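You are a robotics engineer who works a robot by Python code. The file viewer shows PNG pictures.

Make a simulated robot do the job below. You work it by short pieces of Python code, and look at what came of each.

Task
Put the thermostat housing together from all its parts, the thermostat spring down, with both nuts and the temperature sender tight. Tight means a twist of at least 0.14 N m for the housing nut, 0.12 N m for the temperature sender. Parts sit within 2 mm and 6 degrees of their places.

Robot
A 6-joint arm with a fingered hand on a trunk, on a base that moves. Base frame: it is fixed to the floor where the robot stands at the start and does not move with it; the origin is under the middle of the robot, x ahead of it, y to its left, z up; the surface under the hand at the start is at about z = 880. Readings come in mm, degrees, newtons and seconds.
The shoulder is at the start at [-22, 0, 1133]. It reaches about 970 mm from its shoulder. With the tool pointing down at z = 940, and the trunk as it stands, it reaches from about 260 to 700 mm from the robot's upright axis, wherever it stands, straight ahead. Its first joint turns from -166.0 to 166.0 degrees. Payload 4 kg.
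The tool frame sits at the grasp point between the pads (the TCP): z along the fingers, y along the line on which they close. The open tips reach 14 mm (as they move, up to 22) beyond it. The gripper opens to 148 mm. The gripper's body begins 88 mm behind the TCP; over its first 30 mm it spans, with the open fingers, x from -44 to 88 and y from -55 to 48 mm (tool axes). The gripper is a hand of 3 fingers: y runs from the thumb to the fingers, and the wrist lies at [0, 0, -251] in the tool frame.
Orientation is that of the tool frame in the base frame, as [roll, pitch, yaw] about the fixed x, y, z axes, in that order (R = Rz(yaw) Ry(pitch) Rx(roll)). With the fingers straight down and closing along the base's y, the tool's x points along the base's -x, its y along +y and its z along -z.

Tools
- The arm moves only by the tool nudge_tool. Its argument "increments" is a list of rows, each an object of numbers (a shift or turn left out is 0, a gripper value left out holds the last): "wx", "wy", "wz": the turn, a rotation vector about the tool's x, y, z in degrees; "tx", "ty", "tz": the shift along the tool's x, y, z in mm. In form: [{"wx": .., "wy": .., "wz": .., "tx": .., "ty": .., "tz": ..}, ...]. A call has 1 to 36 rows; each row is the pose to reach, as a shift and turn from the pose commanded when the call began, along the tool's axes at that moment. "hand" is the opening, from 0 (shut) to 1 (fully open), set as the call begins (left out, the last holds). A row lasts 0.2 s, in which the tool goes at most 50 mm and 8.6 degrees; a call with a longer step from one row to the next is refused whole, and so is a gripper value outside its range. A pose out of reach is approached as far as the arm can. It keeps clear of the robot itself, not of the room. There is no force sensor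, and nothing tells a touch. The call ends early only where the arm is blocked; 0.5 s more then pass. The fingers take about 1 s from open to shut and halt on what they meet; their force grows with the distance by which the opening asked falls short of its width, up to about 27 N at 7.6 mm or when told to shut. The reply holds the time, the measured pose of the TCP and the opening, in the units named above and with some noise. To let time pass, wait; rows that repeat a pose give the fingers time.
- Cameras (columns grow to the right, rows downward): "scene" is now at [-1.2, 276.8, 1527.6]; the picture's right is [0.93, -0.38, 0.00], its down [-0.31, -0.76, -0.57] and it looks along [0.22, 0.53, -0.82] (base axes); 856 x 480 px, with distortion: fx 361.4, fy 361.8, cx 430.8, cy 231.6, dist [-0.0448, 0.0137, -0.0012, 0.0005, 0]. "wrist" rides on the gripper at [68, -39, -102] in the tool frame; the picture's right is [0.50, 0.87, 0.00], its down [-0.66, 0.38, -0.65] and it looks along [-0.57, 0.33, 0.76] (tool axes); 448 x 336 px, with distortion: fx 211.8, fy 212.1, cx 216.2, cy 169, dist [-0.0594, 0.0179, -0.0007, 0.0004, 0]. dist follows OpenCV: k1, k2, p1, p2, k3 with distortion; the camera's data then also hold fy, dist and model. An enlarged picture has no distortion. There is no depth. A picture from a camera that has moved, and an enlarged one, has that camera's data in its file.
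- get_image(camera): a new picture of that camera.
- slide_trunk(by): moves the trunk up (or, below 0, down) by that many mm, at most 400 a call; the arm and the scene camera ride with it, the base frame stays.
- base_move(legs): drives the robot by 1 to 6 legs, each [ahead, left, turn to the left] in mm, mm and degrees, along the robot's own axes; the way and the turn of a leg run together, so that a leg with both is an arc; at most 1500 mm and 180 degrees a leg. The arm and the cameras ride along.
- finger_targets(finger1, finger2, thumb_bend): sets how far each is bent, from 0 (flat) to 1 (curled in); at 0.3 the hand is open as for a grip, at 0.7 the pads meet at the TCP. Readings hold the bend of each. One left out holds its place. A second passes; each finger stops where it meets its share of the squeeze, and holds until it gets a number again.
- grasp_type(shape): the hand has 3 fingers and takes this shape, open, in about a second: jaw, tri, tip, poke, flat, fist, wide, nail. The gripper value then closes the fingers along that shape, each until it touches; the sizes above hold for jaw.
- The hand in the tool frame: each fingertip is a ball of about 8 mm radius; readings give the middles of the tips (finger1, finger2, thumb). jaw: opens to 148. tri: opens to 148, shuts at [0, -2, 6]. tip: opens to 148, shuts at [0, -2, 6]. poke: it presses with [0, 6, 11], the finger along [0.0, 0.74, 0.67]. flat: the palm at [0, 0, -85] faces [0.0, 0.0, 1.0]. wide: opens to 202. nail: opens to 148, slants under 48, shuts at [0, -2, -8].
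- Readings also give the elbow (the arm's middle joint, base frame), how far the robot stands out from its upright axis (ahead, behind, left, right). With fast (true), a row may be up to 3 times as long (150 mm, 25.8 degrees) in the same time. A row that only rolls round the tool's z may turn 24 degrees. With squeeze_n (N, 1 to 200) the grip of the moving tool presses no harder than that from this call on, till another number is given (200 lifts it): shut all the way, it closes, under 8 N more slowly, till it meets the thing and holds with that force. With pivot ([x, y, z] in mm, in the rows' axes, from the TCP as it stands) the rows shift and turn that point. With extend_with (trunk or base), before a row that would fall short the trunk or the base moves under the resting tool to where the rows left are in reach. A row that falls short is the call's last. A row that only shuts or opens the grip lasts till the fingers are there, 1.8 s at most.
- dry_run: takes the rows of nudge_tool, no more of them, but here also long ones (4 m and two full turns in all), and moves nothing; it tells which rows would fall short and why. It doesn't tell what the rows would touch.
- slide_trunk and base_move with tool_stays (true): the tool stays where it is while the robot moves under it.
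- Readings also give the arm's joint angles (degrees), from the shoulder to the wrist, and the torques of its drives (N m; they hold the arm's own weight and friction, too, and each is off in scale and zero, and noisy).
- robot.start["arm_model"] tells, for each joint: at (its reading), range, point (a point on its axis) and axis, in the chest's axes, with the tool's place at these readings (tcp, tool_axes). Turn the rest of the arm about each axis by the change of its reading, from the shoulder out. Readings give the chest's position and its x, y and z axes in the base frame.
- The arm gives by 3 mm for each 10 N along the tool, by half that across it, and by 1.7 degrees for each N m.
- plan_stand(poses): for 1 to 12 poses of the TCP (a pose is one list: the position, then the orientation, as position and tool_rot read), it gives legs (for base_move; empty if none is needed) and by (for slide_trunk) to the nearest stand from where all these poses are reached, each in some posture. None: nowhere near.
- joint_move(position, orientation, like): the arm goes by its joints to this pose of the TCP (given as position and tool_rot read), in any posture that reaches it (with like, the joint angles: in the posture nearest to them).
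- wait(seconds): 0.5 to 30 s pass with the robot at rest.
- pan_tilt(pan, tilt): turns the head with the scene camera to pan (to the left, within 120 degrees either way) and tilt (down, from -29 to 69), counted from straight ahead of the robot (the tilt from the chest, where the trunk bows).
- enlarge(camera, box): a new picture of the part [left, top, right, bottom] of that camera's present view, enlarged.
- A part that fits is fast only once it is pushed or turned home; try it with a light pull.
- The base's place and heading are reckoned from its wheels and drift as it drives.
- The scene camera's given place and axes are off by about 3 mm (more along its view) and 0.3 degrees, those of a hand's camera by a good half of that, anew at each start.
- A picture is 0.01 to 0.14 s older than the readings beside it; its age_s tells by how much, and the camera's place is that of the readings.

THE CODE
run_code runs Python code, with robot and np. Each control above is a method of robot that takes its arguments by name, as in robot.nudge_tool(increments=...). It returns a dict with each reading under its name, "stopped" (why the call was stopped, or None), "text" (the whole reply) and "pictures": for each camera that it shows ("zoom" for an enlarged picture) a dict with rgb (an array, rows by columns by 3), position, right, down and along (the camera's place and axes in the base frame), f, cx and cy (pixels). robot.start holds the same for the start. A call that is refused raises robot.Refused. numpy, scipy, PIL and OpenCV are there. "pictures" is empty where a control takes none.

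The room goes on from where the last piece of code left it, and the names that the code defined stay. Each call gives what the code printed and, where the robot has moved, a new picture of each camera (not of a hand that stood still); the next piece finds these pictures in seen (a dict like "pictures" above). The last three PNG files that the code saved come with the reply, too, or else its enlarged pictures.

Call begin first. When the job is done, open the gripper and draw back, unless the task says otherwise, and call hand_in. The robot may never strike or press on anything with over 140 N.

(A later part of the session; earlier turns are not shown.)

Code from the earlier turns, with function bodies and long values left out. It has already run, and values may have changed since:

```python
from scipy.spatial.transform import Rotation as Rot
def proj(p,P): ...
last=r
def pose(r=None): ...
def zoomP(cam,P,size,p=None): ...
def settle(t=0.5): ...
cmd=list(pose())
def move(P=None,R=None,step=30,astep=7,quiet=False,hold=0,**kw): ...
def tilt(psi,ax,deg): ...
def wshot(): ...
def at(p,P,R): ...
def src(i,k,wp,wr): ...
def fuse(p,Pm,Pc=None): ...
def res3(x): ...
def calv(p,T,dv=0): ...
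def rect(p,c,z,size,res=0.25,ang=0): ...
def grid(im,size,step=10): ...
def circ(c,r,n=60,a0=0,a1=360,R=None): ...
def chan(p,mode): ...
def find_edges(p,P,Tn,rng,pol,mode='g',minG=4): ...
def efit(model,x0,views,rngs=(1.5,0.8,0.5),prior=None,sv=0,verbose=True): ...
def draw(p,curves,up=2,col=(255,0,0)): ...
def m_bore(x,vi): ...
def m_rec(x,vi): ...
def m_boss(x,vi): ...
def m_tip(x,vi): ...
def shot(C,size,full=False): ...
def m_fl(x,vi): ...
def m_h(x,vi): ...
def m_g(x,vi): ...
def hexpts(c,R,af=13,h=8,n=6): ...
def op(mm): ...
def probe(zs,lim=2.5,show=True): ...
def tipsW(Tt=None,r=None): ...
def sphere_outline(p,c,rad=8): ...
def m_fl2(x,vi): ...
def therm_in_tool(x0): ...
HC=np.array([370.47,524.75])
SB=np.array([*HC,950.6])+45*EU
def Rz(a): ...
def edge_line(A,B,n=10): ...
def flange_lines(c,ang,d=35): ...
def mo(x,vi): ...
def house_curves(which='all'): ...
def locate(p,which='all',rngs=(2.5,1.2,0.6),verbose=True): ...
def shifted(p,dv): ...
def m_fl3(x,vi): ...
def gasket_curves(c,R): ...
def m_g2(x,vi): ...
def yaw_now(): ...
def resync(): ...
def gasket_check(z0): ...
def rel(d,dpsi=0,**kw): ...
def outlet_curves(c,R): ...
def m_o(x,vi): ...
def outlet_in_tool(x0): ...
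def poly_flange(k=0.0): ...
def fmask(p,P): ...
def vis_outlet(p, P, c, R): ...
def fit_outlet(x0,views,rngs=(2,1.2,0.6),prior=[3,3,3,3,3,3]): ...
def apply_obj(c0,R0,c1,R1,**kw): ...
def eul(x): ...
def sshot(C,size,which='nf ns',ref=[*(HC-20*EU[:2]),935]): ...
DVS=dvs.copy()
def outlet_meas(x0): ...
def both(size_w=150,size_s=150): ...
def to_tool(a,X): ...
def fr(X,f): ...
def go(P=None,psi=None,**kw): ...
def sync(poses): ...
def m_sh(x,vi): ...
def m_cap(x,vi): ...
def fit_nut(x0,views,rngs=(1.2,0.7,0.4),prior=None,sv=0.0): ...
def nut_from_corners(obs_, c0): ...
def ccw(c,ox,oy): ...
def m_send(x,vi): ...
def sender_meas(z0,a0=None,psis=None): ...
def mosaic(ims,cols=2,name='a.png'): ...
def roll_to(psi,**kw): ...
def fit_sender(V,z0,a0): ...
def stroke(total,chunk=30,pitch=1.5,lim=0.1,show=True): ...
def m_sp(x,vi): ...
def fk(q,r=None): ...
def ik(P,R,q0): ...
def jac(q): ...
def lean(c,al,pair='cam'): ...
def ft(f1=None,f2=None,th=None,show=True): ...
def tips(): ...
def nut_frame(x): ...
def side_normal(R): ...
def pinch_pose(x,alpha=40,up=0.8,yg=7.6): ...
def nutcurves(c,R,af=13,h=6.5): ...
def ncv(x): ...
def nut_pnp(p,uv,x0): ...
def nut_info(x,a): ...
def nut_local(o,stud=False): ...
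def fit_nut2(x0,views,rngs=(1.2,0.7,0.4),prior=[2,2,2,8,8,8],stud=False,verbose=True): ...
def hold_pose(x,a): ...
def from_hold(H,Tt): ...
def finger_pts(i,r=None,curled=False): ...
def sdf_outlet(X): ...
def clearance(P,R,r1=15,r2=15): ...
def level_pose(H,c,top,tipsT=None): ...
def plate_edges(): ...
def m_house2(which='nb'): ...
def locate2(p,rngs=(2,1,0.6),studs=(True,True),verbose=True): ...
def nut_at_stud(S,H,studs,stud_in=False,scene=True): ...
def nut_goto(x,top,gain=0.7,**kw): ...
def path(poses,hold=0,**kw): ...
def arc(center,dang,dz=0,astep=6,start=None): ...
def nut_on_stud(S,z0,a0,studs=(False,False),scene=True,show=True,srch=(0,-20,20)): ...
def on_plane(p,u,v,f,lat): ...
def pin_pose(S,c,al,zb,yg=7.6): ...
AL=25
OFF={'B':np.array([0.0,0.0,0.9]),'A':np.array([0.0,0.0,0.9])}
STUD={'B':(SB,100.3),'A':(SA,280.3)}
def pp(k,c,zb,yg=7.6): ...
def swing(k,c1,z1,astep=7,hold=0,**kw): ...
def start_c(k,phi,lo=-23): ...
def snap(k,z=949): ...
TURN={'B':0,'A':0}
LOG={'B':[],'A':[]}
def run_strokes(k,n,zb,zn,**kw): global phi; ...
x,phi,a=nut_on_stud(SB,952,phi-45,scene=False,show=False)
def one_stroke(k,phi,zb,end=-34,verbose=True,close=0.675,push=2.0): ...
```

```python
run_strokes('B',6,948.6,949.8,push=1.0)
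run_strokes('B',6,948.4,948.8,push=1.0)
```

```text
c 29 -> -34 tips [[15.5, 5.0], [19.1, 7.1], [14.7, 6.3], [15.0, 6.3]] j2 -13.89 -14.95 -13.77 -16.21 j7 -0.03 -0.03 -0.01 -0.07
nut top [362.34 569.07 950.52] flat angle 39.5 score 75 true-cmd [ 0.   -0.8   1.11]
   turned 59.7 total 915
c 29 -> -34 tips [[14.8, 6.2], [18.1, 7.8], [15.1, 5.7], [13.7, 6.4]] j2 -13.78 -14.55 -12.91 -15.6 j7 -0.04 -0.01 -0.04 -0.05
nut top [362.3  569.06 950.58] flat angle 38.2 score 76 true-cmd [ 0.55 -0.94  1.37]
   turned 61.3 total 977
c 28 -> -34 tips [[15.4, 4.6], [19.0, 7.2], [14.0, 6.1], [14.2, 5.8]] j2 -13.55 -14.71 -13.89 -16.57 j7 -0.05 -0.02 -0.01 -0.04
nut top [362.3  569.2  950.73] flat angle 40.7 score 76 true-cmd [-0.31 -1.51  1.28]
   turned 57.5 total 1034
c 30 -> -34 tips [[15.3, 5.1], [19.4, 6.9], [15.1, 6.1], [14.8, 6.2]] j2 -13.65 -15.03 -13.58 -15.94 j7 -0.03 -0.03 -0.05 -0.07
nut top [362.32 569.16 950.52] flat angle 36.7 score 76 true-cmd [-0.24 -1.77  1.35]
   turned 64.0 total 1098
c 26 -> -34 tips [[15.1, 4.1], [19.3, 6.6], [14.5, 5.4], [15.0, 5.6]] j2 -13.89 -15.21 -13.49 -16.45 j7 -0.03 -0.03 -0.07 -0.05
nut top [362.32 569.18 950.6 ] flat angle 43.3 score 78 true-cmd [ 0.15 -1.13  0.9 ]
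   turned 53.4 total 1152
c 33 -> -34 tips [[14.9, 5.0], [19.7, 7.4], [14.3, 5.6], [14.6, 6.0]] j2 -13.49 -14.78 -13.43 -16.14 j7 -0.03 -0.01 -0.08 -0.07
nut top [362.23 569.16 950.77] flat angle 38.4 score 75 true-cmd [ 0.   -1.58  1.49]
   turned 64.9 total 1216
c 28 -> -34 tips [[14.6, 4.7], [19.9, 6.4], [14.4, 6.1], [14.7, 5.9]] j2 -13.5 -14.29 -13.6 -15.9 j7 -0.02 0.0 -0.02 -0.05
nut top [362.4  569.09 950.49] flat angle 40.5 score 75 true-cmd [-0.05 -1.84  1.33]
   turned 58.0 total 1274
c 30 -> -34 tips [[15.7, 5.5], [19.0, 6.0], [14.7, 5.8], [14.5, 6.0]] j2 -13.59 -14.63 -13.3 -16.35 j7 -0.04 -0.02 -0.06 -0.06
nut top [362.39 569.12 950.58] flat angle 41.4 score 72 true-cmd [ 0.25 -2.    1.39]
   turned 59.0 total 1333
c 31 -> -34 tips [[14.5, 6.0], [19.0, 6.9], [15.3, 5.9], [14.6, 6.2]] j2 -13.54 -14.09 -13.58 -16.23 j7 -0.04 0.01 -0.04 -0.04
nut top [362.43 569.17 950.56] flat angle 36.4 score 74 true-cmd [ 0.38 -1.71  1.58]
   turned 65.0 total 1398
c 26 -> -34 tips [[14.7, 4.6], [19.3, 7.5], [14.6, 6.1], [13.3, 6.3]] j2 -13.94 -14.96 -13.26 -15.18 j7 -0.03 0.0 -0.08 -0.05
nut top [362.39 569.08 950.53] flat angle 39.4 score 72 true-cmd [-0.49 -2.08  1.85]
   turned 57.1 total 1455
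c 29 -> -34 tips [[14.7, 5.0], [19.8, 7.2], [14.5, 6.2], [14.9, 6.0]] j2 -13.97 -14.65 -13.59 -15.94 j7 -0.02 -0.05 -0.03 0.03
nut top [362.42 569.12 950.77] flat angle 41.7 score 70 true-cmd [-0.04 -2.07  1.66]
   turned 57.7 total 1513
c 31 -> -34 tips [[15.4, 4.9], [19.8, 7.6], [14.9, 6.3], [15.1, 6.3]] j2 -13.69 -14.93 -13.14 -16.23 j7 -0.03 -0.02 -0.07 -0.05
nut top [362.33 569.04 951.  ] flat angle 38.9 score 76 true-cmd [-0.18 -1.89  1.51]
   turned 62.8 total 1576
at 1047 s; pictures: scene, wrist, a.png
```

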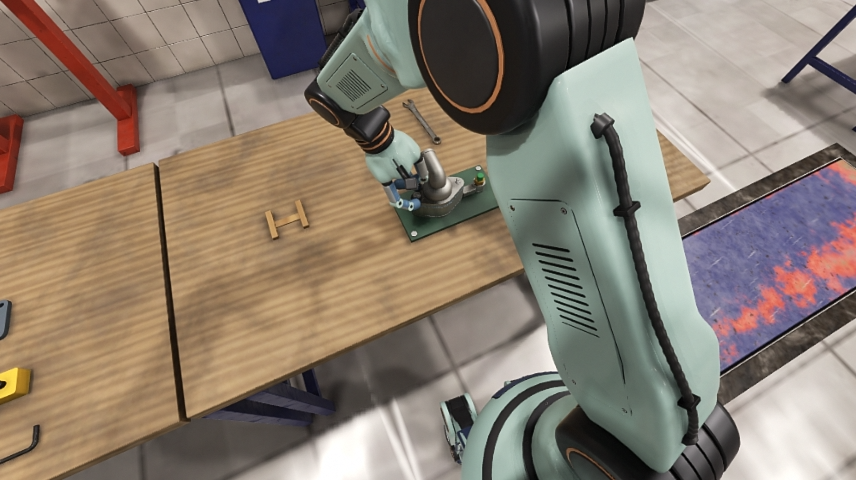

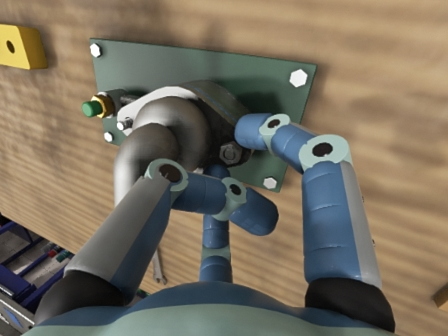

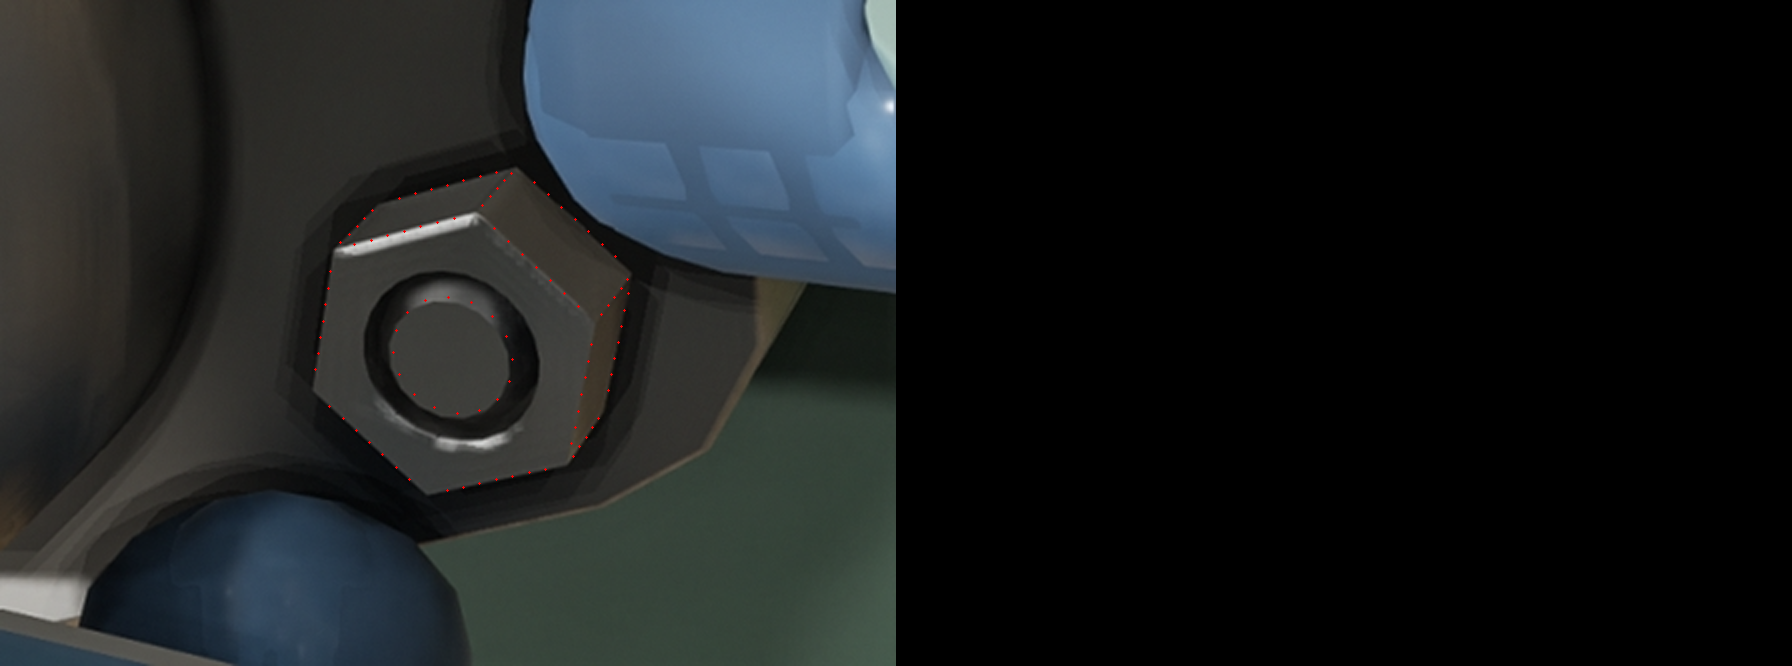

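```python
print(last['robot x, y, heading'])
k='B';c0=STUD[k][1];cs=start_c(k,phi);zb=948.6
swing(k,cs,zb+4);swing(k,cs,zb+1,hold=1)
print('free j7',[settle()['joint torques'][6] for i in range(3)],last['joint torques'][1])
ft(0.675,0.675,None);ft(0.675,0.675,None)
swing(k,cs,zb,hold=1)
p0=shot([*SB[:2],949],36)
for i in range(1,7):
    r=swing(k,cs-5*i,zb,hold=1);t=np.array(r['fingertips'])
    print(5*i,r['joint torques'][1],r['joint torques'][6],[fr(t[j],j).round(1).tolist() for j in (0,1)])
p1=shot([*SB[:2],949],36)
ft(0.625,0.625,None,show=False)
swing(k,cs-30,zb+4,hold=1)
x,p2,a=nut_on_stud(SB,950.5,phi-15,scene=True,srch=(0,-15,15,-30))
print(phi,p2)
mosaic([p0['rgb'],p1['rgb']],2,'b.png')
```

```text
[-80.1, 454.5, 0.4]
free j7 [-0.01, 0.0, 0.04] -13.62
t 1052.1 bend [0.66, 0.63, 1.0] [[15.1, 0.0, 5.7], [20.3, 0.9, 7.2], [-28.5, -0.1, -37.6]] 35.0
t 1053.4 bend [0.67, 0.64, 1.0] [[15.1, 0.0, 5.7], [19.4, 0.7, 8.9], [-28.5, -0.1, -37.6]] 35.5
5 -13.72 -0.05 [[13.8, 0.0, 5.6], [18.4, 0.9, 7.6]]
10 -13.66 -0.05 [[15.1, -0.4, 6.9], [18.8, 0.2, 6.5]]
15 -14.22 -0.08 [[15.1, -0.4, 6.9], [18.8, 0.2, 6.5]]
20 -13.99 -0.01 [[15.1, -0.4, 6.9], [19.6, -0.2, 7.2]]
25 -13.6 -0.04 [[15.1, -0.4, 6.9], [19.6, -0.2, 7.2]]
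30 -13.69 -0.05 [[15.1, -0.4, 6.9], [21.1, 0.4, 7.3]]
nut top [361.84 568.88 951.59] flat angle 39.7 score 84 true-cmd [-0.52 -2.52  0.65]
38.855989626700534 39.73434067636138
at 1061 s; pictures: scene, wrist, a.png, b.png
```

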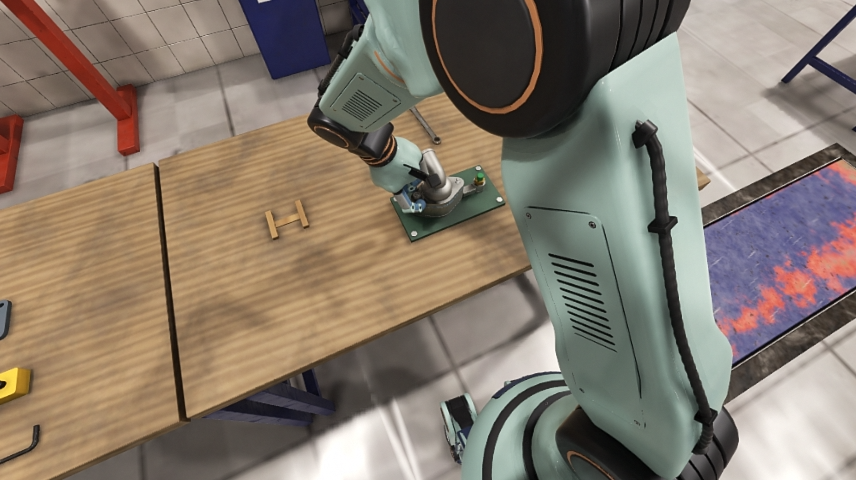

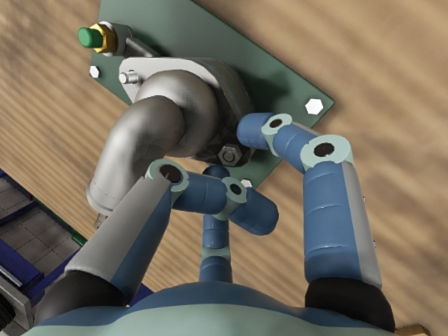

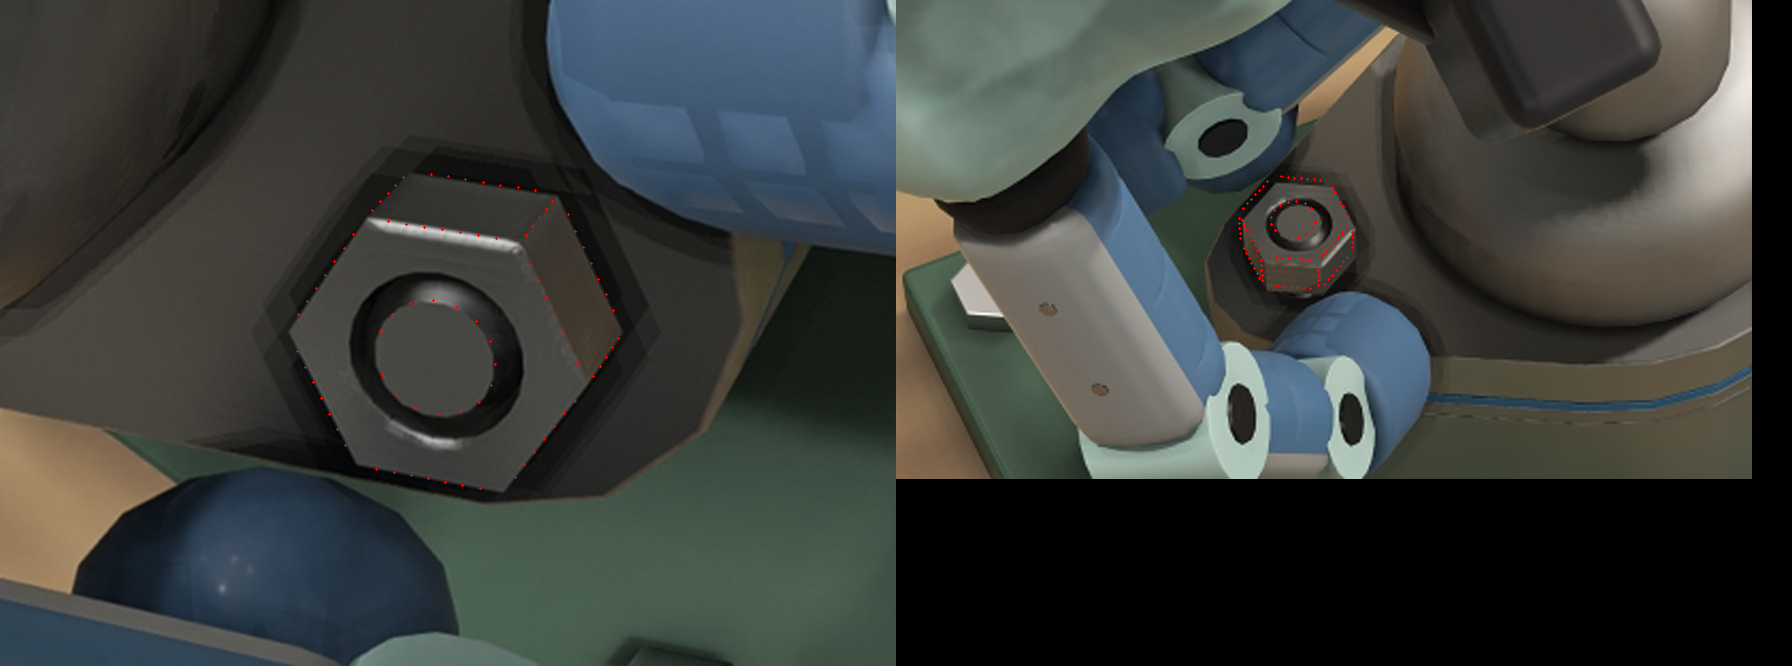

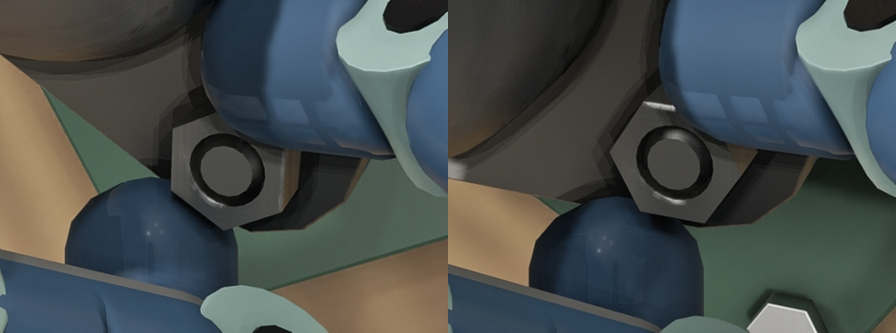

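```python
z=sshot([*SB[:2],949],45,which='nf nb ns');print('scene d',z['d'],DVS)
for c in (25,0,-25):
    swing('B',100.3+c,953,hold=2)
    a=shot([*(SB[:2]*0.7+HC*0.3),935],130);dv,cs_=locate2(a,studs=(True,True),verbose=False);a=shifted(a,dv)
    print(c,'dv',dv,'true-cmd',a['T'][0]-cmd[0],'meas-cmd',np.array(last['position'])-cmd[0])
mosaic([draw(a,cs_)],1,'a.png')
```

```text
scene d [ 0.15 -0.11 -0.17] [-1.86 -2.82 -1.9 ]
25 dv [-0.53 -0.63 -0.31] true-cmd [-0.43 -1.77  0.64] meas-cmd [ 0.46 -2.27  0.85]
0 dv [ 0.17 -0.5  -0.32] true-cmd [-0.79 -1.94  0.71] meas-cmd [-1.2  -2.24  1.95]
-25 dv [ 0.35 -0.7   1.13] true-cmd [ 0.29 -2.36  1.85] meas-cmd [-0.02 -3.02  1.15]
at 1065 s; pictures: scene, wrist, a.png
```

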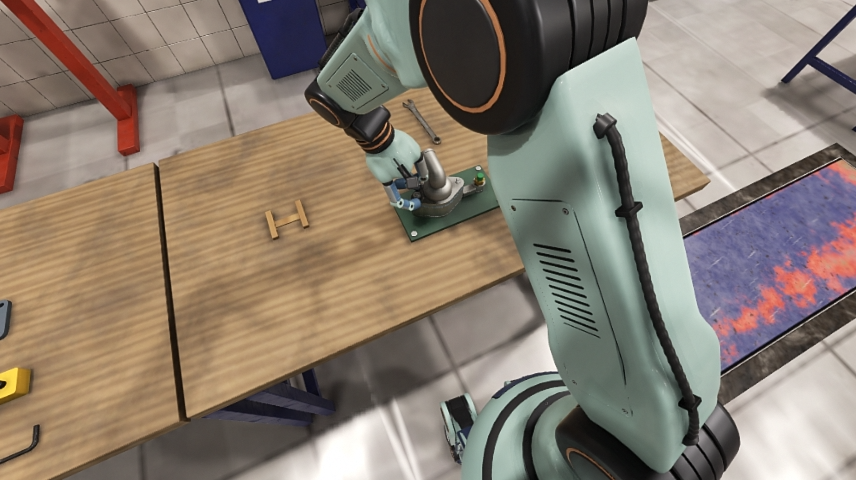

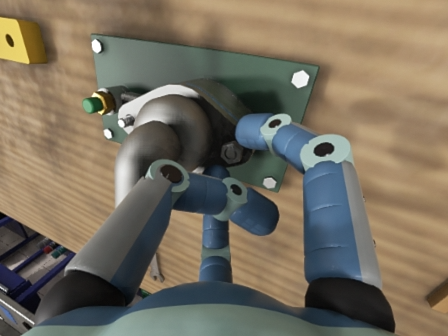

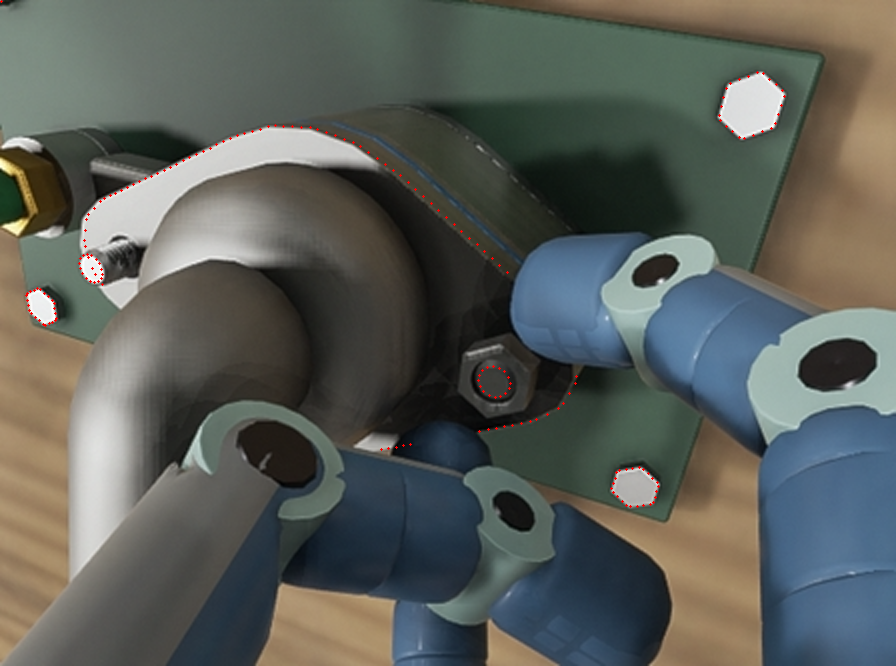

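```python
def avgpose(n=6):
    Ps=[];Rs=[]
    for i in range(n):
        settle(0.5);P,R=pose();Ps.append(P);Rs.append(R.as_quat())
    return np.mean(Ps,0),Rot.from_quat(Rs).mean(),np.std(Ps,0)
P,R,s=avgpose(6);print(P-cmd[0],(R*cmd[1].inv()).as_rotvec(degrees=True),s)
```

```text
[ 0.08 -2.98  1.15] [0.24 0.14 0.2 ] [0.   0.05 0.  ]
at 1068 s; pictures: scene, wrist
```

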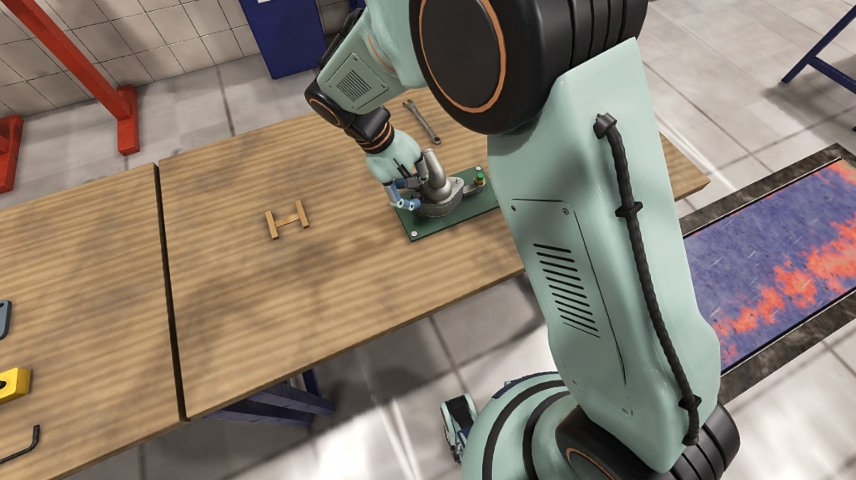

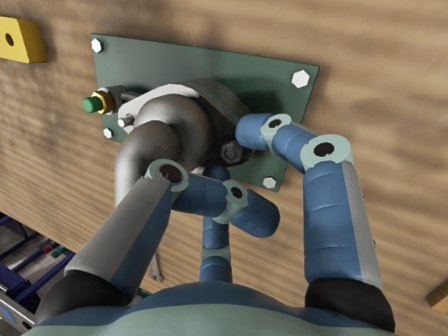

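```python
def sync2(k,cs=(30,15,0,-15,-30,-12,5,22),z=954):
    E=[]
    for c in cs:
        swing(k,STUD[k][1]+c,z,hold=2);p=wshot();Pf,Rk=fuse(p,p['pose'][0])
        E.append(np.r_[(Rk*cmd[1].inv()).as_rotvec(degrees=True),Pf-cmd[0]])
    D=np.mean(E,0);print('sync',D,np.std(E,0));cmd[0]=cmd[0]+D[3:];cmd[1]=Rot.from_rotvec(D[:3],degrees=True)*cmd[1]
def true_off(k,cs=(25,0,-25),z=954,studs=(True,True)):
    o=[]
    for c in cs:
        swing(k,STUD[k][1]+c,z,hold=2)
        a=shot([*(STUD[k][0][:2]*0.7+HC*0.3),935],130);dv,cs_=locate2(a,studs=studs,verbose=False);a=shifted(a,dv)
        o.append(a['T'][0]-cmd[0]);print(c,'dv',dv,'true-cmd',o[-1],'meas-cmd',np.array(last['position'])-cmd[0])
    return np.array(o)
sync2('B');o=true_off('B');print(o.mean(0))
```

```text
sync [ 0.08  0.07  0.05 -0.54 -2.5   1.46] [0.09 0.13 0.14 0.5  0.28 0.5 ]
25 dv [ 0.28  0.67 -0.77] true-cmd [-0.41  0.88 -0.72] meas-cmd [-0.94  0.93  0.55]
0 dv [-0.4   0.29  0.41] true-cmd [-0.37  0.5   0.33] meas-cmd [ 0.8   1.46 -0.75]
-25 dv [0.32 0.3  0.13] true-cmd [0.39 0.29 0.36] meas-cmd [ 0.38 -0.12  0.85]
[-0.13  0.56 -0.01]
at 1083 s; pictures: scene, wrist, 1522_zoom.png, 1525_zoom.png, 1528_zoom.png
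```

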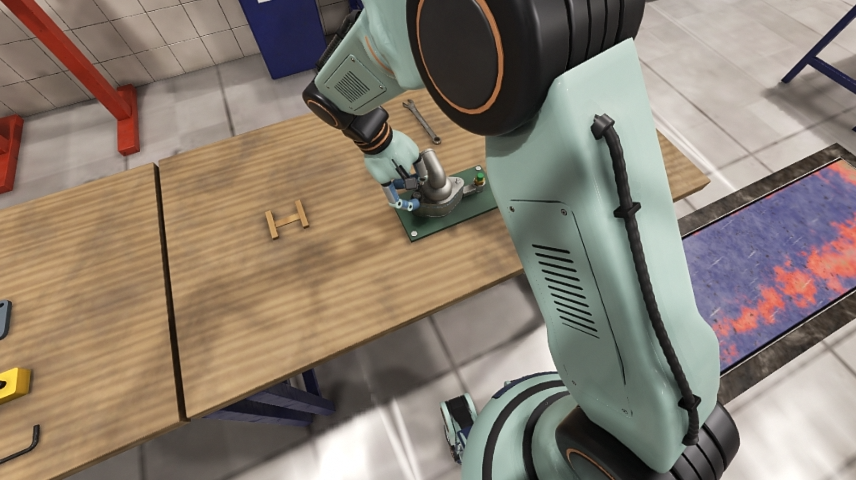

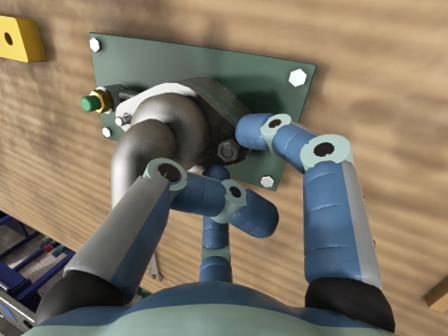

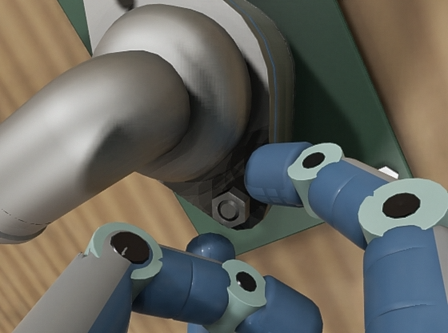

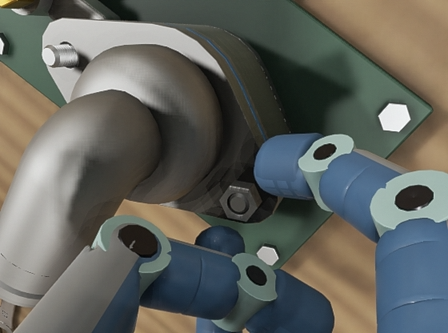

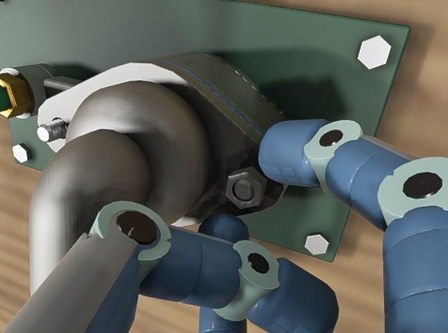

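```python
OFF['B']=np.array([-0.1,0.6,0.0]);phi=39.5
def test_stroke(k,cs,d,zb,close=0.675,push=1.0,step=5,zn=950.5):
    global phi
    S=STUD[k][0]
    swing(k,cs,zb+push+3);swing(k,cs,zb+push,hold=1)
    print('free j7',last['joint torques'][6],last['joint torques'][1])
    ft(close,close,None)
    if push: swing(k,cs,zb,hold=1)
    p0=shot([*S[:2],949],36)
    n=int(np.ceil(abs(d)/step))
    for i in range(1,n+1):
        r=swing(k,cs-d*i/n,zb,hold=1);t=np.array(r['fingertips'])
        print(round(d*i/n),r['joint torques'][1],r['joint torques'][6],[fr(t[j],j).round(1).tolist() for j in (0,1)])
    p1=shot([*S[:2],949],36)
    ft(0.625,0.625,None,show=False)
    swing(k,cs-d,zb+4,hold=1)
    x,p2,a=nut_on_stud(S,zn,phi-d/2,scene=True,srch=(0,-15,15,-30))
    print('phi',phi,'->',p2,'turned',(phi-p2)%60);phi=p2
    mosaic([p0['rgb'],p1['rgb']],2,'b.png');return x
x=test_stroke('B',start_c('B',phi),35,948.8)
```

```text
free j7 -0.05 -14.12
t 1087.3 bend [0.66, 0.64, 1.0] [[16.2, -0.2, 4.7], [18.7, -0.4, 6.9], [-28.1, 0.3, -39.1]] 36.2
5 -13.8 -0.05 [[14.4, -0.7, 6.3], [17.1, 1.0, 8.0]]
10 -14.19 -0.03 [[14.4, -0.7, 6.3], [18.1, 0.7, 7.2]]
15 -14.18 -0.08 [[14.5, -1.2, 5.6], [17.2, 0.1, 8.1]]
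20 -14.21 -0.07 [[14.4, -0.2, 5.3], [18.6, -0.9, 7.8]]
25 -14.4 -0.04 [[14.4, -0.2, 5.3], [18.6, -0.9, 7.8]]
30 -13.97 -0.04 [[13.8, -1.4, 5.9], [17.9, -0.4, 6.9]]
35 -13.93 0.06 [[14.7, -0.2, 5.4], [19.4, -0.8, 7.7]]
nut top [362.25 569.16 949.78] flat angle 11.1 score 72 true-cmd [ 0.48  0.25 -0.37]
phi 39.5 -> 11.058530149181548 turned 28.44146985081845
at 1096 s; pictures: scene, wrist, a.png, b.png
```

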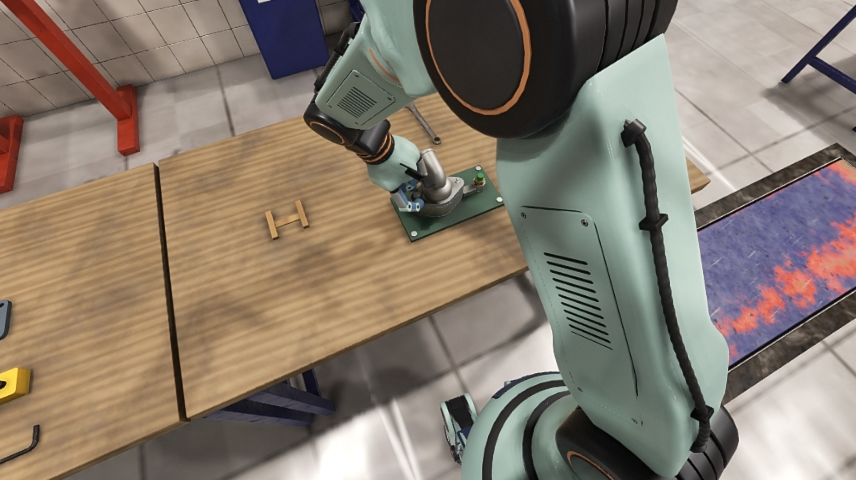

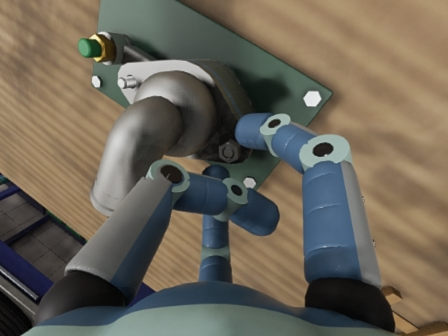

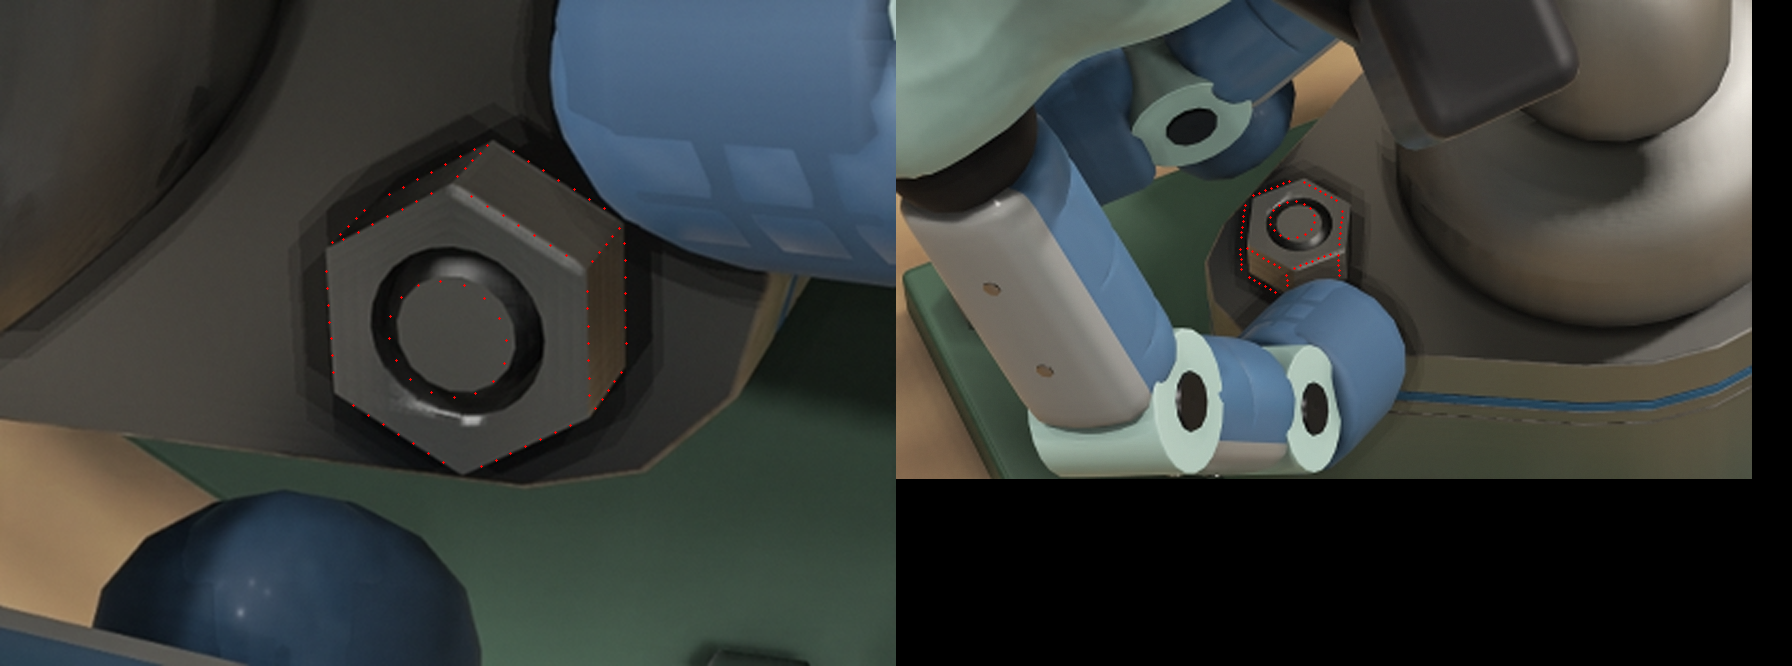

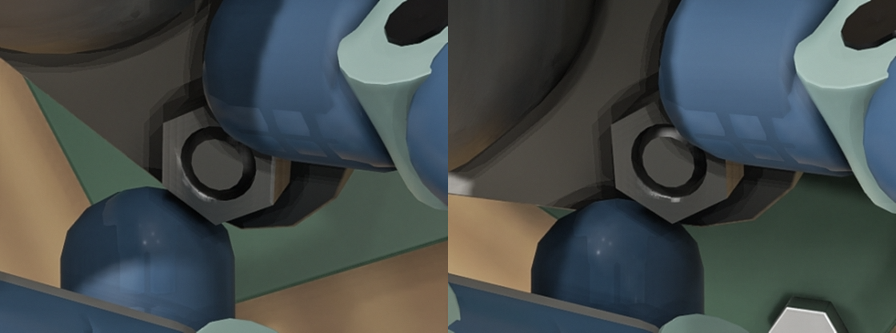

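```python
XO={'B':-0.8,'A':0.0}
def pp(k,c,zb,yg=7.9):
    P,R=pin_pose(STUD[k][0],c,AL,zb,yg);return P-OFF[k]+R.apply([XO[k],0,0]),R
def nut_quick(S,z0,a0,srch=(0,-20,20),studs=(True,True)):
    a=shot([*(S[:2]*0.7+HC*0.3),935],130);dv,cs=locate2(a,studs=studs,verbose=False);a=shifted(a,dv)
    z=calv(zoomP('wrist',[*S[:2],z0-2],32,a['full']),a['T']);best=None
    for da in srch:
        x,cv=fit_nut2(np.r_[S[:2],z0,0,0,a0+da],[z],stud=True,prior=[.3,.3,1.5,.5,.5,15],verbose=False);sc=0
        for P,Tn,pol,mode in cv[0]:
            e,nr,ok,s_=find_edges(z,P,Tn,0.5,pol,mode);sc+=((np.abs(((proj(z,P)-e)*nr).sum(1)/s_)<0.15)&ok).sum()
        if best is None or sc>best[0]: best=(sc,x,cv)
    x=best[1];ang=Rot.from_rotvec(x[3:],degrees=True).as_euler('xyz',degrees=True)[2]
    return x,ang%60,a,draw(z,best[2][0]+[circ(S,2.95,16)]),best[0]
def rr(t=None):
    t=np.array(last['fingertips']) if t is None else t
    return [round(float(fr(t[j],j)[0]),1) for j in (0,1)]
ZN={'B':950.3,'A':951.8}
def stroke2(k,zb,end=-33,close=0.675,push=0.5,verbose=True):
    global phi
    S,c0=STUD[k];cs=start_c(k,phi,lo=-24);d=cs-c0-end
    swing(k,cs,zb+push+2.5);swing(k,cs,zb+push,hold=1);j0=last['joint torques']
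    ft(close,close,None,show=False);r0=rr()
    cm=cs-min(30,d/2)
    swing(k,cm,zb,astep=6,hold=1);r1=rr();j1=last['joint torques']
    xm,pm,a,im1,s1=nut_quick(S,ZN[k],phi-(cs-cm))
    swing(k,c0+end,zb,astep=6,hold=1);r2=rr();j2=last['joint torques']
    ft(0.625,0.625,None,show=False)
    swing(k,c0+end+8,zb+4,hold=2)
    x,p2,a,im2,s2=nut_quick(S,ZN[k],phi-d)
    e=a['T'][0]-cmd[0]-OFF[k];cmd[0]=cmd[0]+0.25*e
    d1=(phi-pm+10)%60-10;d2=(pm-p2+10)%60-10;TURN[k]+=d1+d2;LOG[k].append((TURN[k],x[2]));ZN[k]=0.5*ZN[k]+0.5*x[2]-0.1
    if verbose: print(f'c {cs-c0:.0f} d {d:.0f} turned {d1:.0f}+{d2:.0f} tot {TURN[k]:.0f} top {x[2]:.2f} sc {s1} {s2} r',r0,r1,r2,'j2',j0[1],j1[1],j2[1],'j7',j0[6],j1[6],j2[6],'e',e.round(1))
    phi=p2;return d,d1+d2,[im1,im2]
def run2(k,n,zb,**kw):
    for i in range(n):
        d,dd,ims=stroke2(k,zb,**kw)
        if d>25 and dd<0.5*d: print('nut lags');break
    mosaic(ims,2,'a.png')
TURN['B']=0;LOG['B']=[]
run2('B',5,948.8)
```

```text
c 1 d 34 turned 16+17 tot 33 top 951.00 sc 55 63 r [21.0, 19.6] [18.3, 13.5] [18.3, 14.4] j2 -16.73 -16.32 -16.87 j7 -0.01 -0.03 -0.03 e [ 0.9 -0.3  0. ]
c 27 d 60 turned 28+25 tot 87 top 950.99 sc 38 69 r [15.7, 16.6] [14.7, 18.1] [14.7, 14.8] j2 -13.54 -14.66 -16.49 j7 -0.04 -0.06 -0.06 e [-0.1 -0.2 -0.1]
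c 34 d 67 turned 31+31 tot 149 top 950.71 sc 40 71 r [15.3, 17.7] [15.4, 16.9] [14.7, 13.7] j2 -13.18 -13.46 -16.41 j7 -0.01 0.0 -0.05 e [0.3 0.  0.3]
c 32 d 65 turned 29+33 tot 211 top 950.82 sc 38 72 r [15.5, 17.9] [14.6, 17.9] [14.6, 13.7] j2 -13.66 -13.0 -16.17 j7 -0.02 -0.03 -0.06 e [ 0.6 -0.4  0.3]
c 30 d 63 turned 29+30 tot 270 top 950.52 sc 37 70 r [16.8, 18.5] [14.9, 18.2] [14.9, 14.0] j2 -13.77 -13.99 -16.08 j7 -0.04 -0.07 -0.03 e [-0.1  0.5 -0.1]
at 1148 s; pictures: scene, wrist, a.png
```

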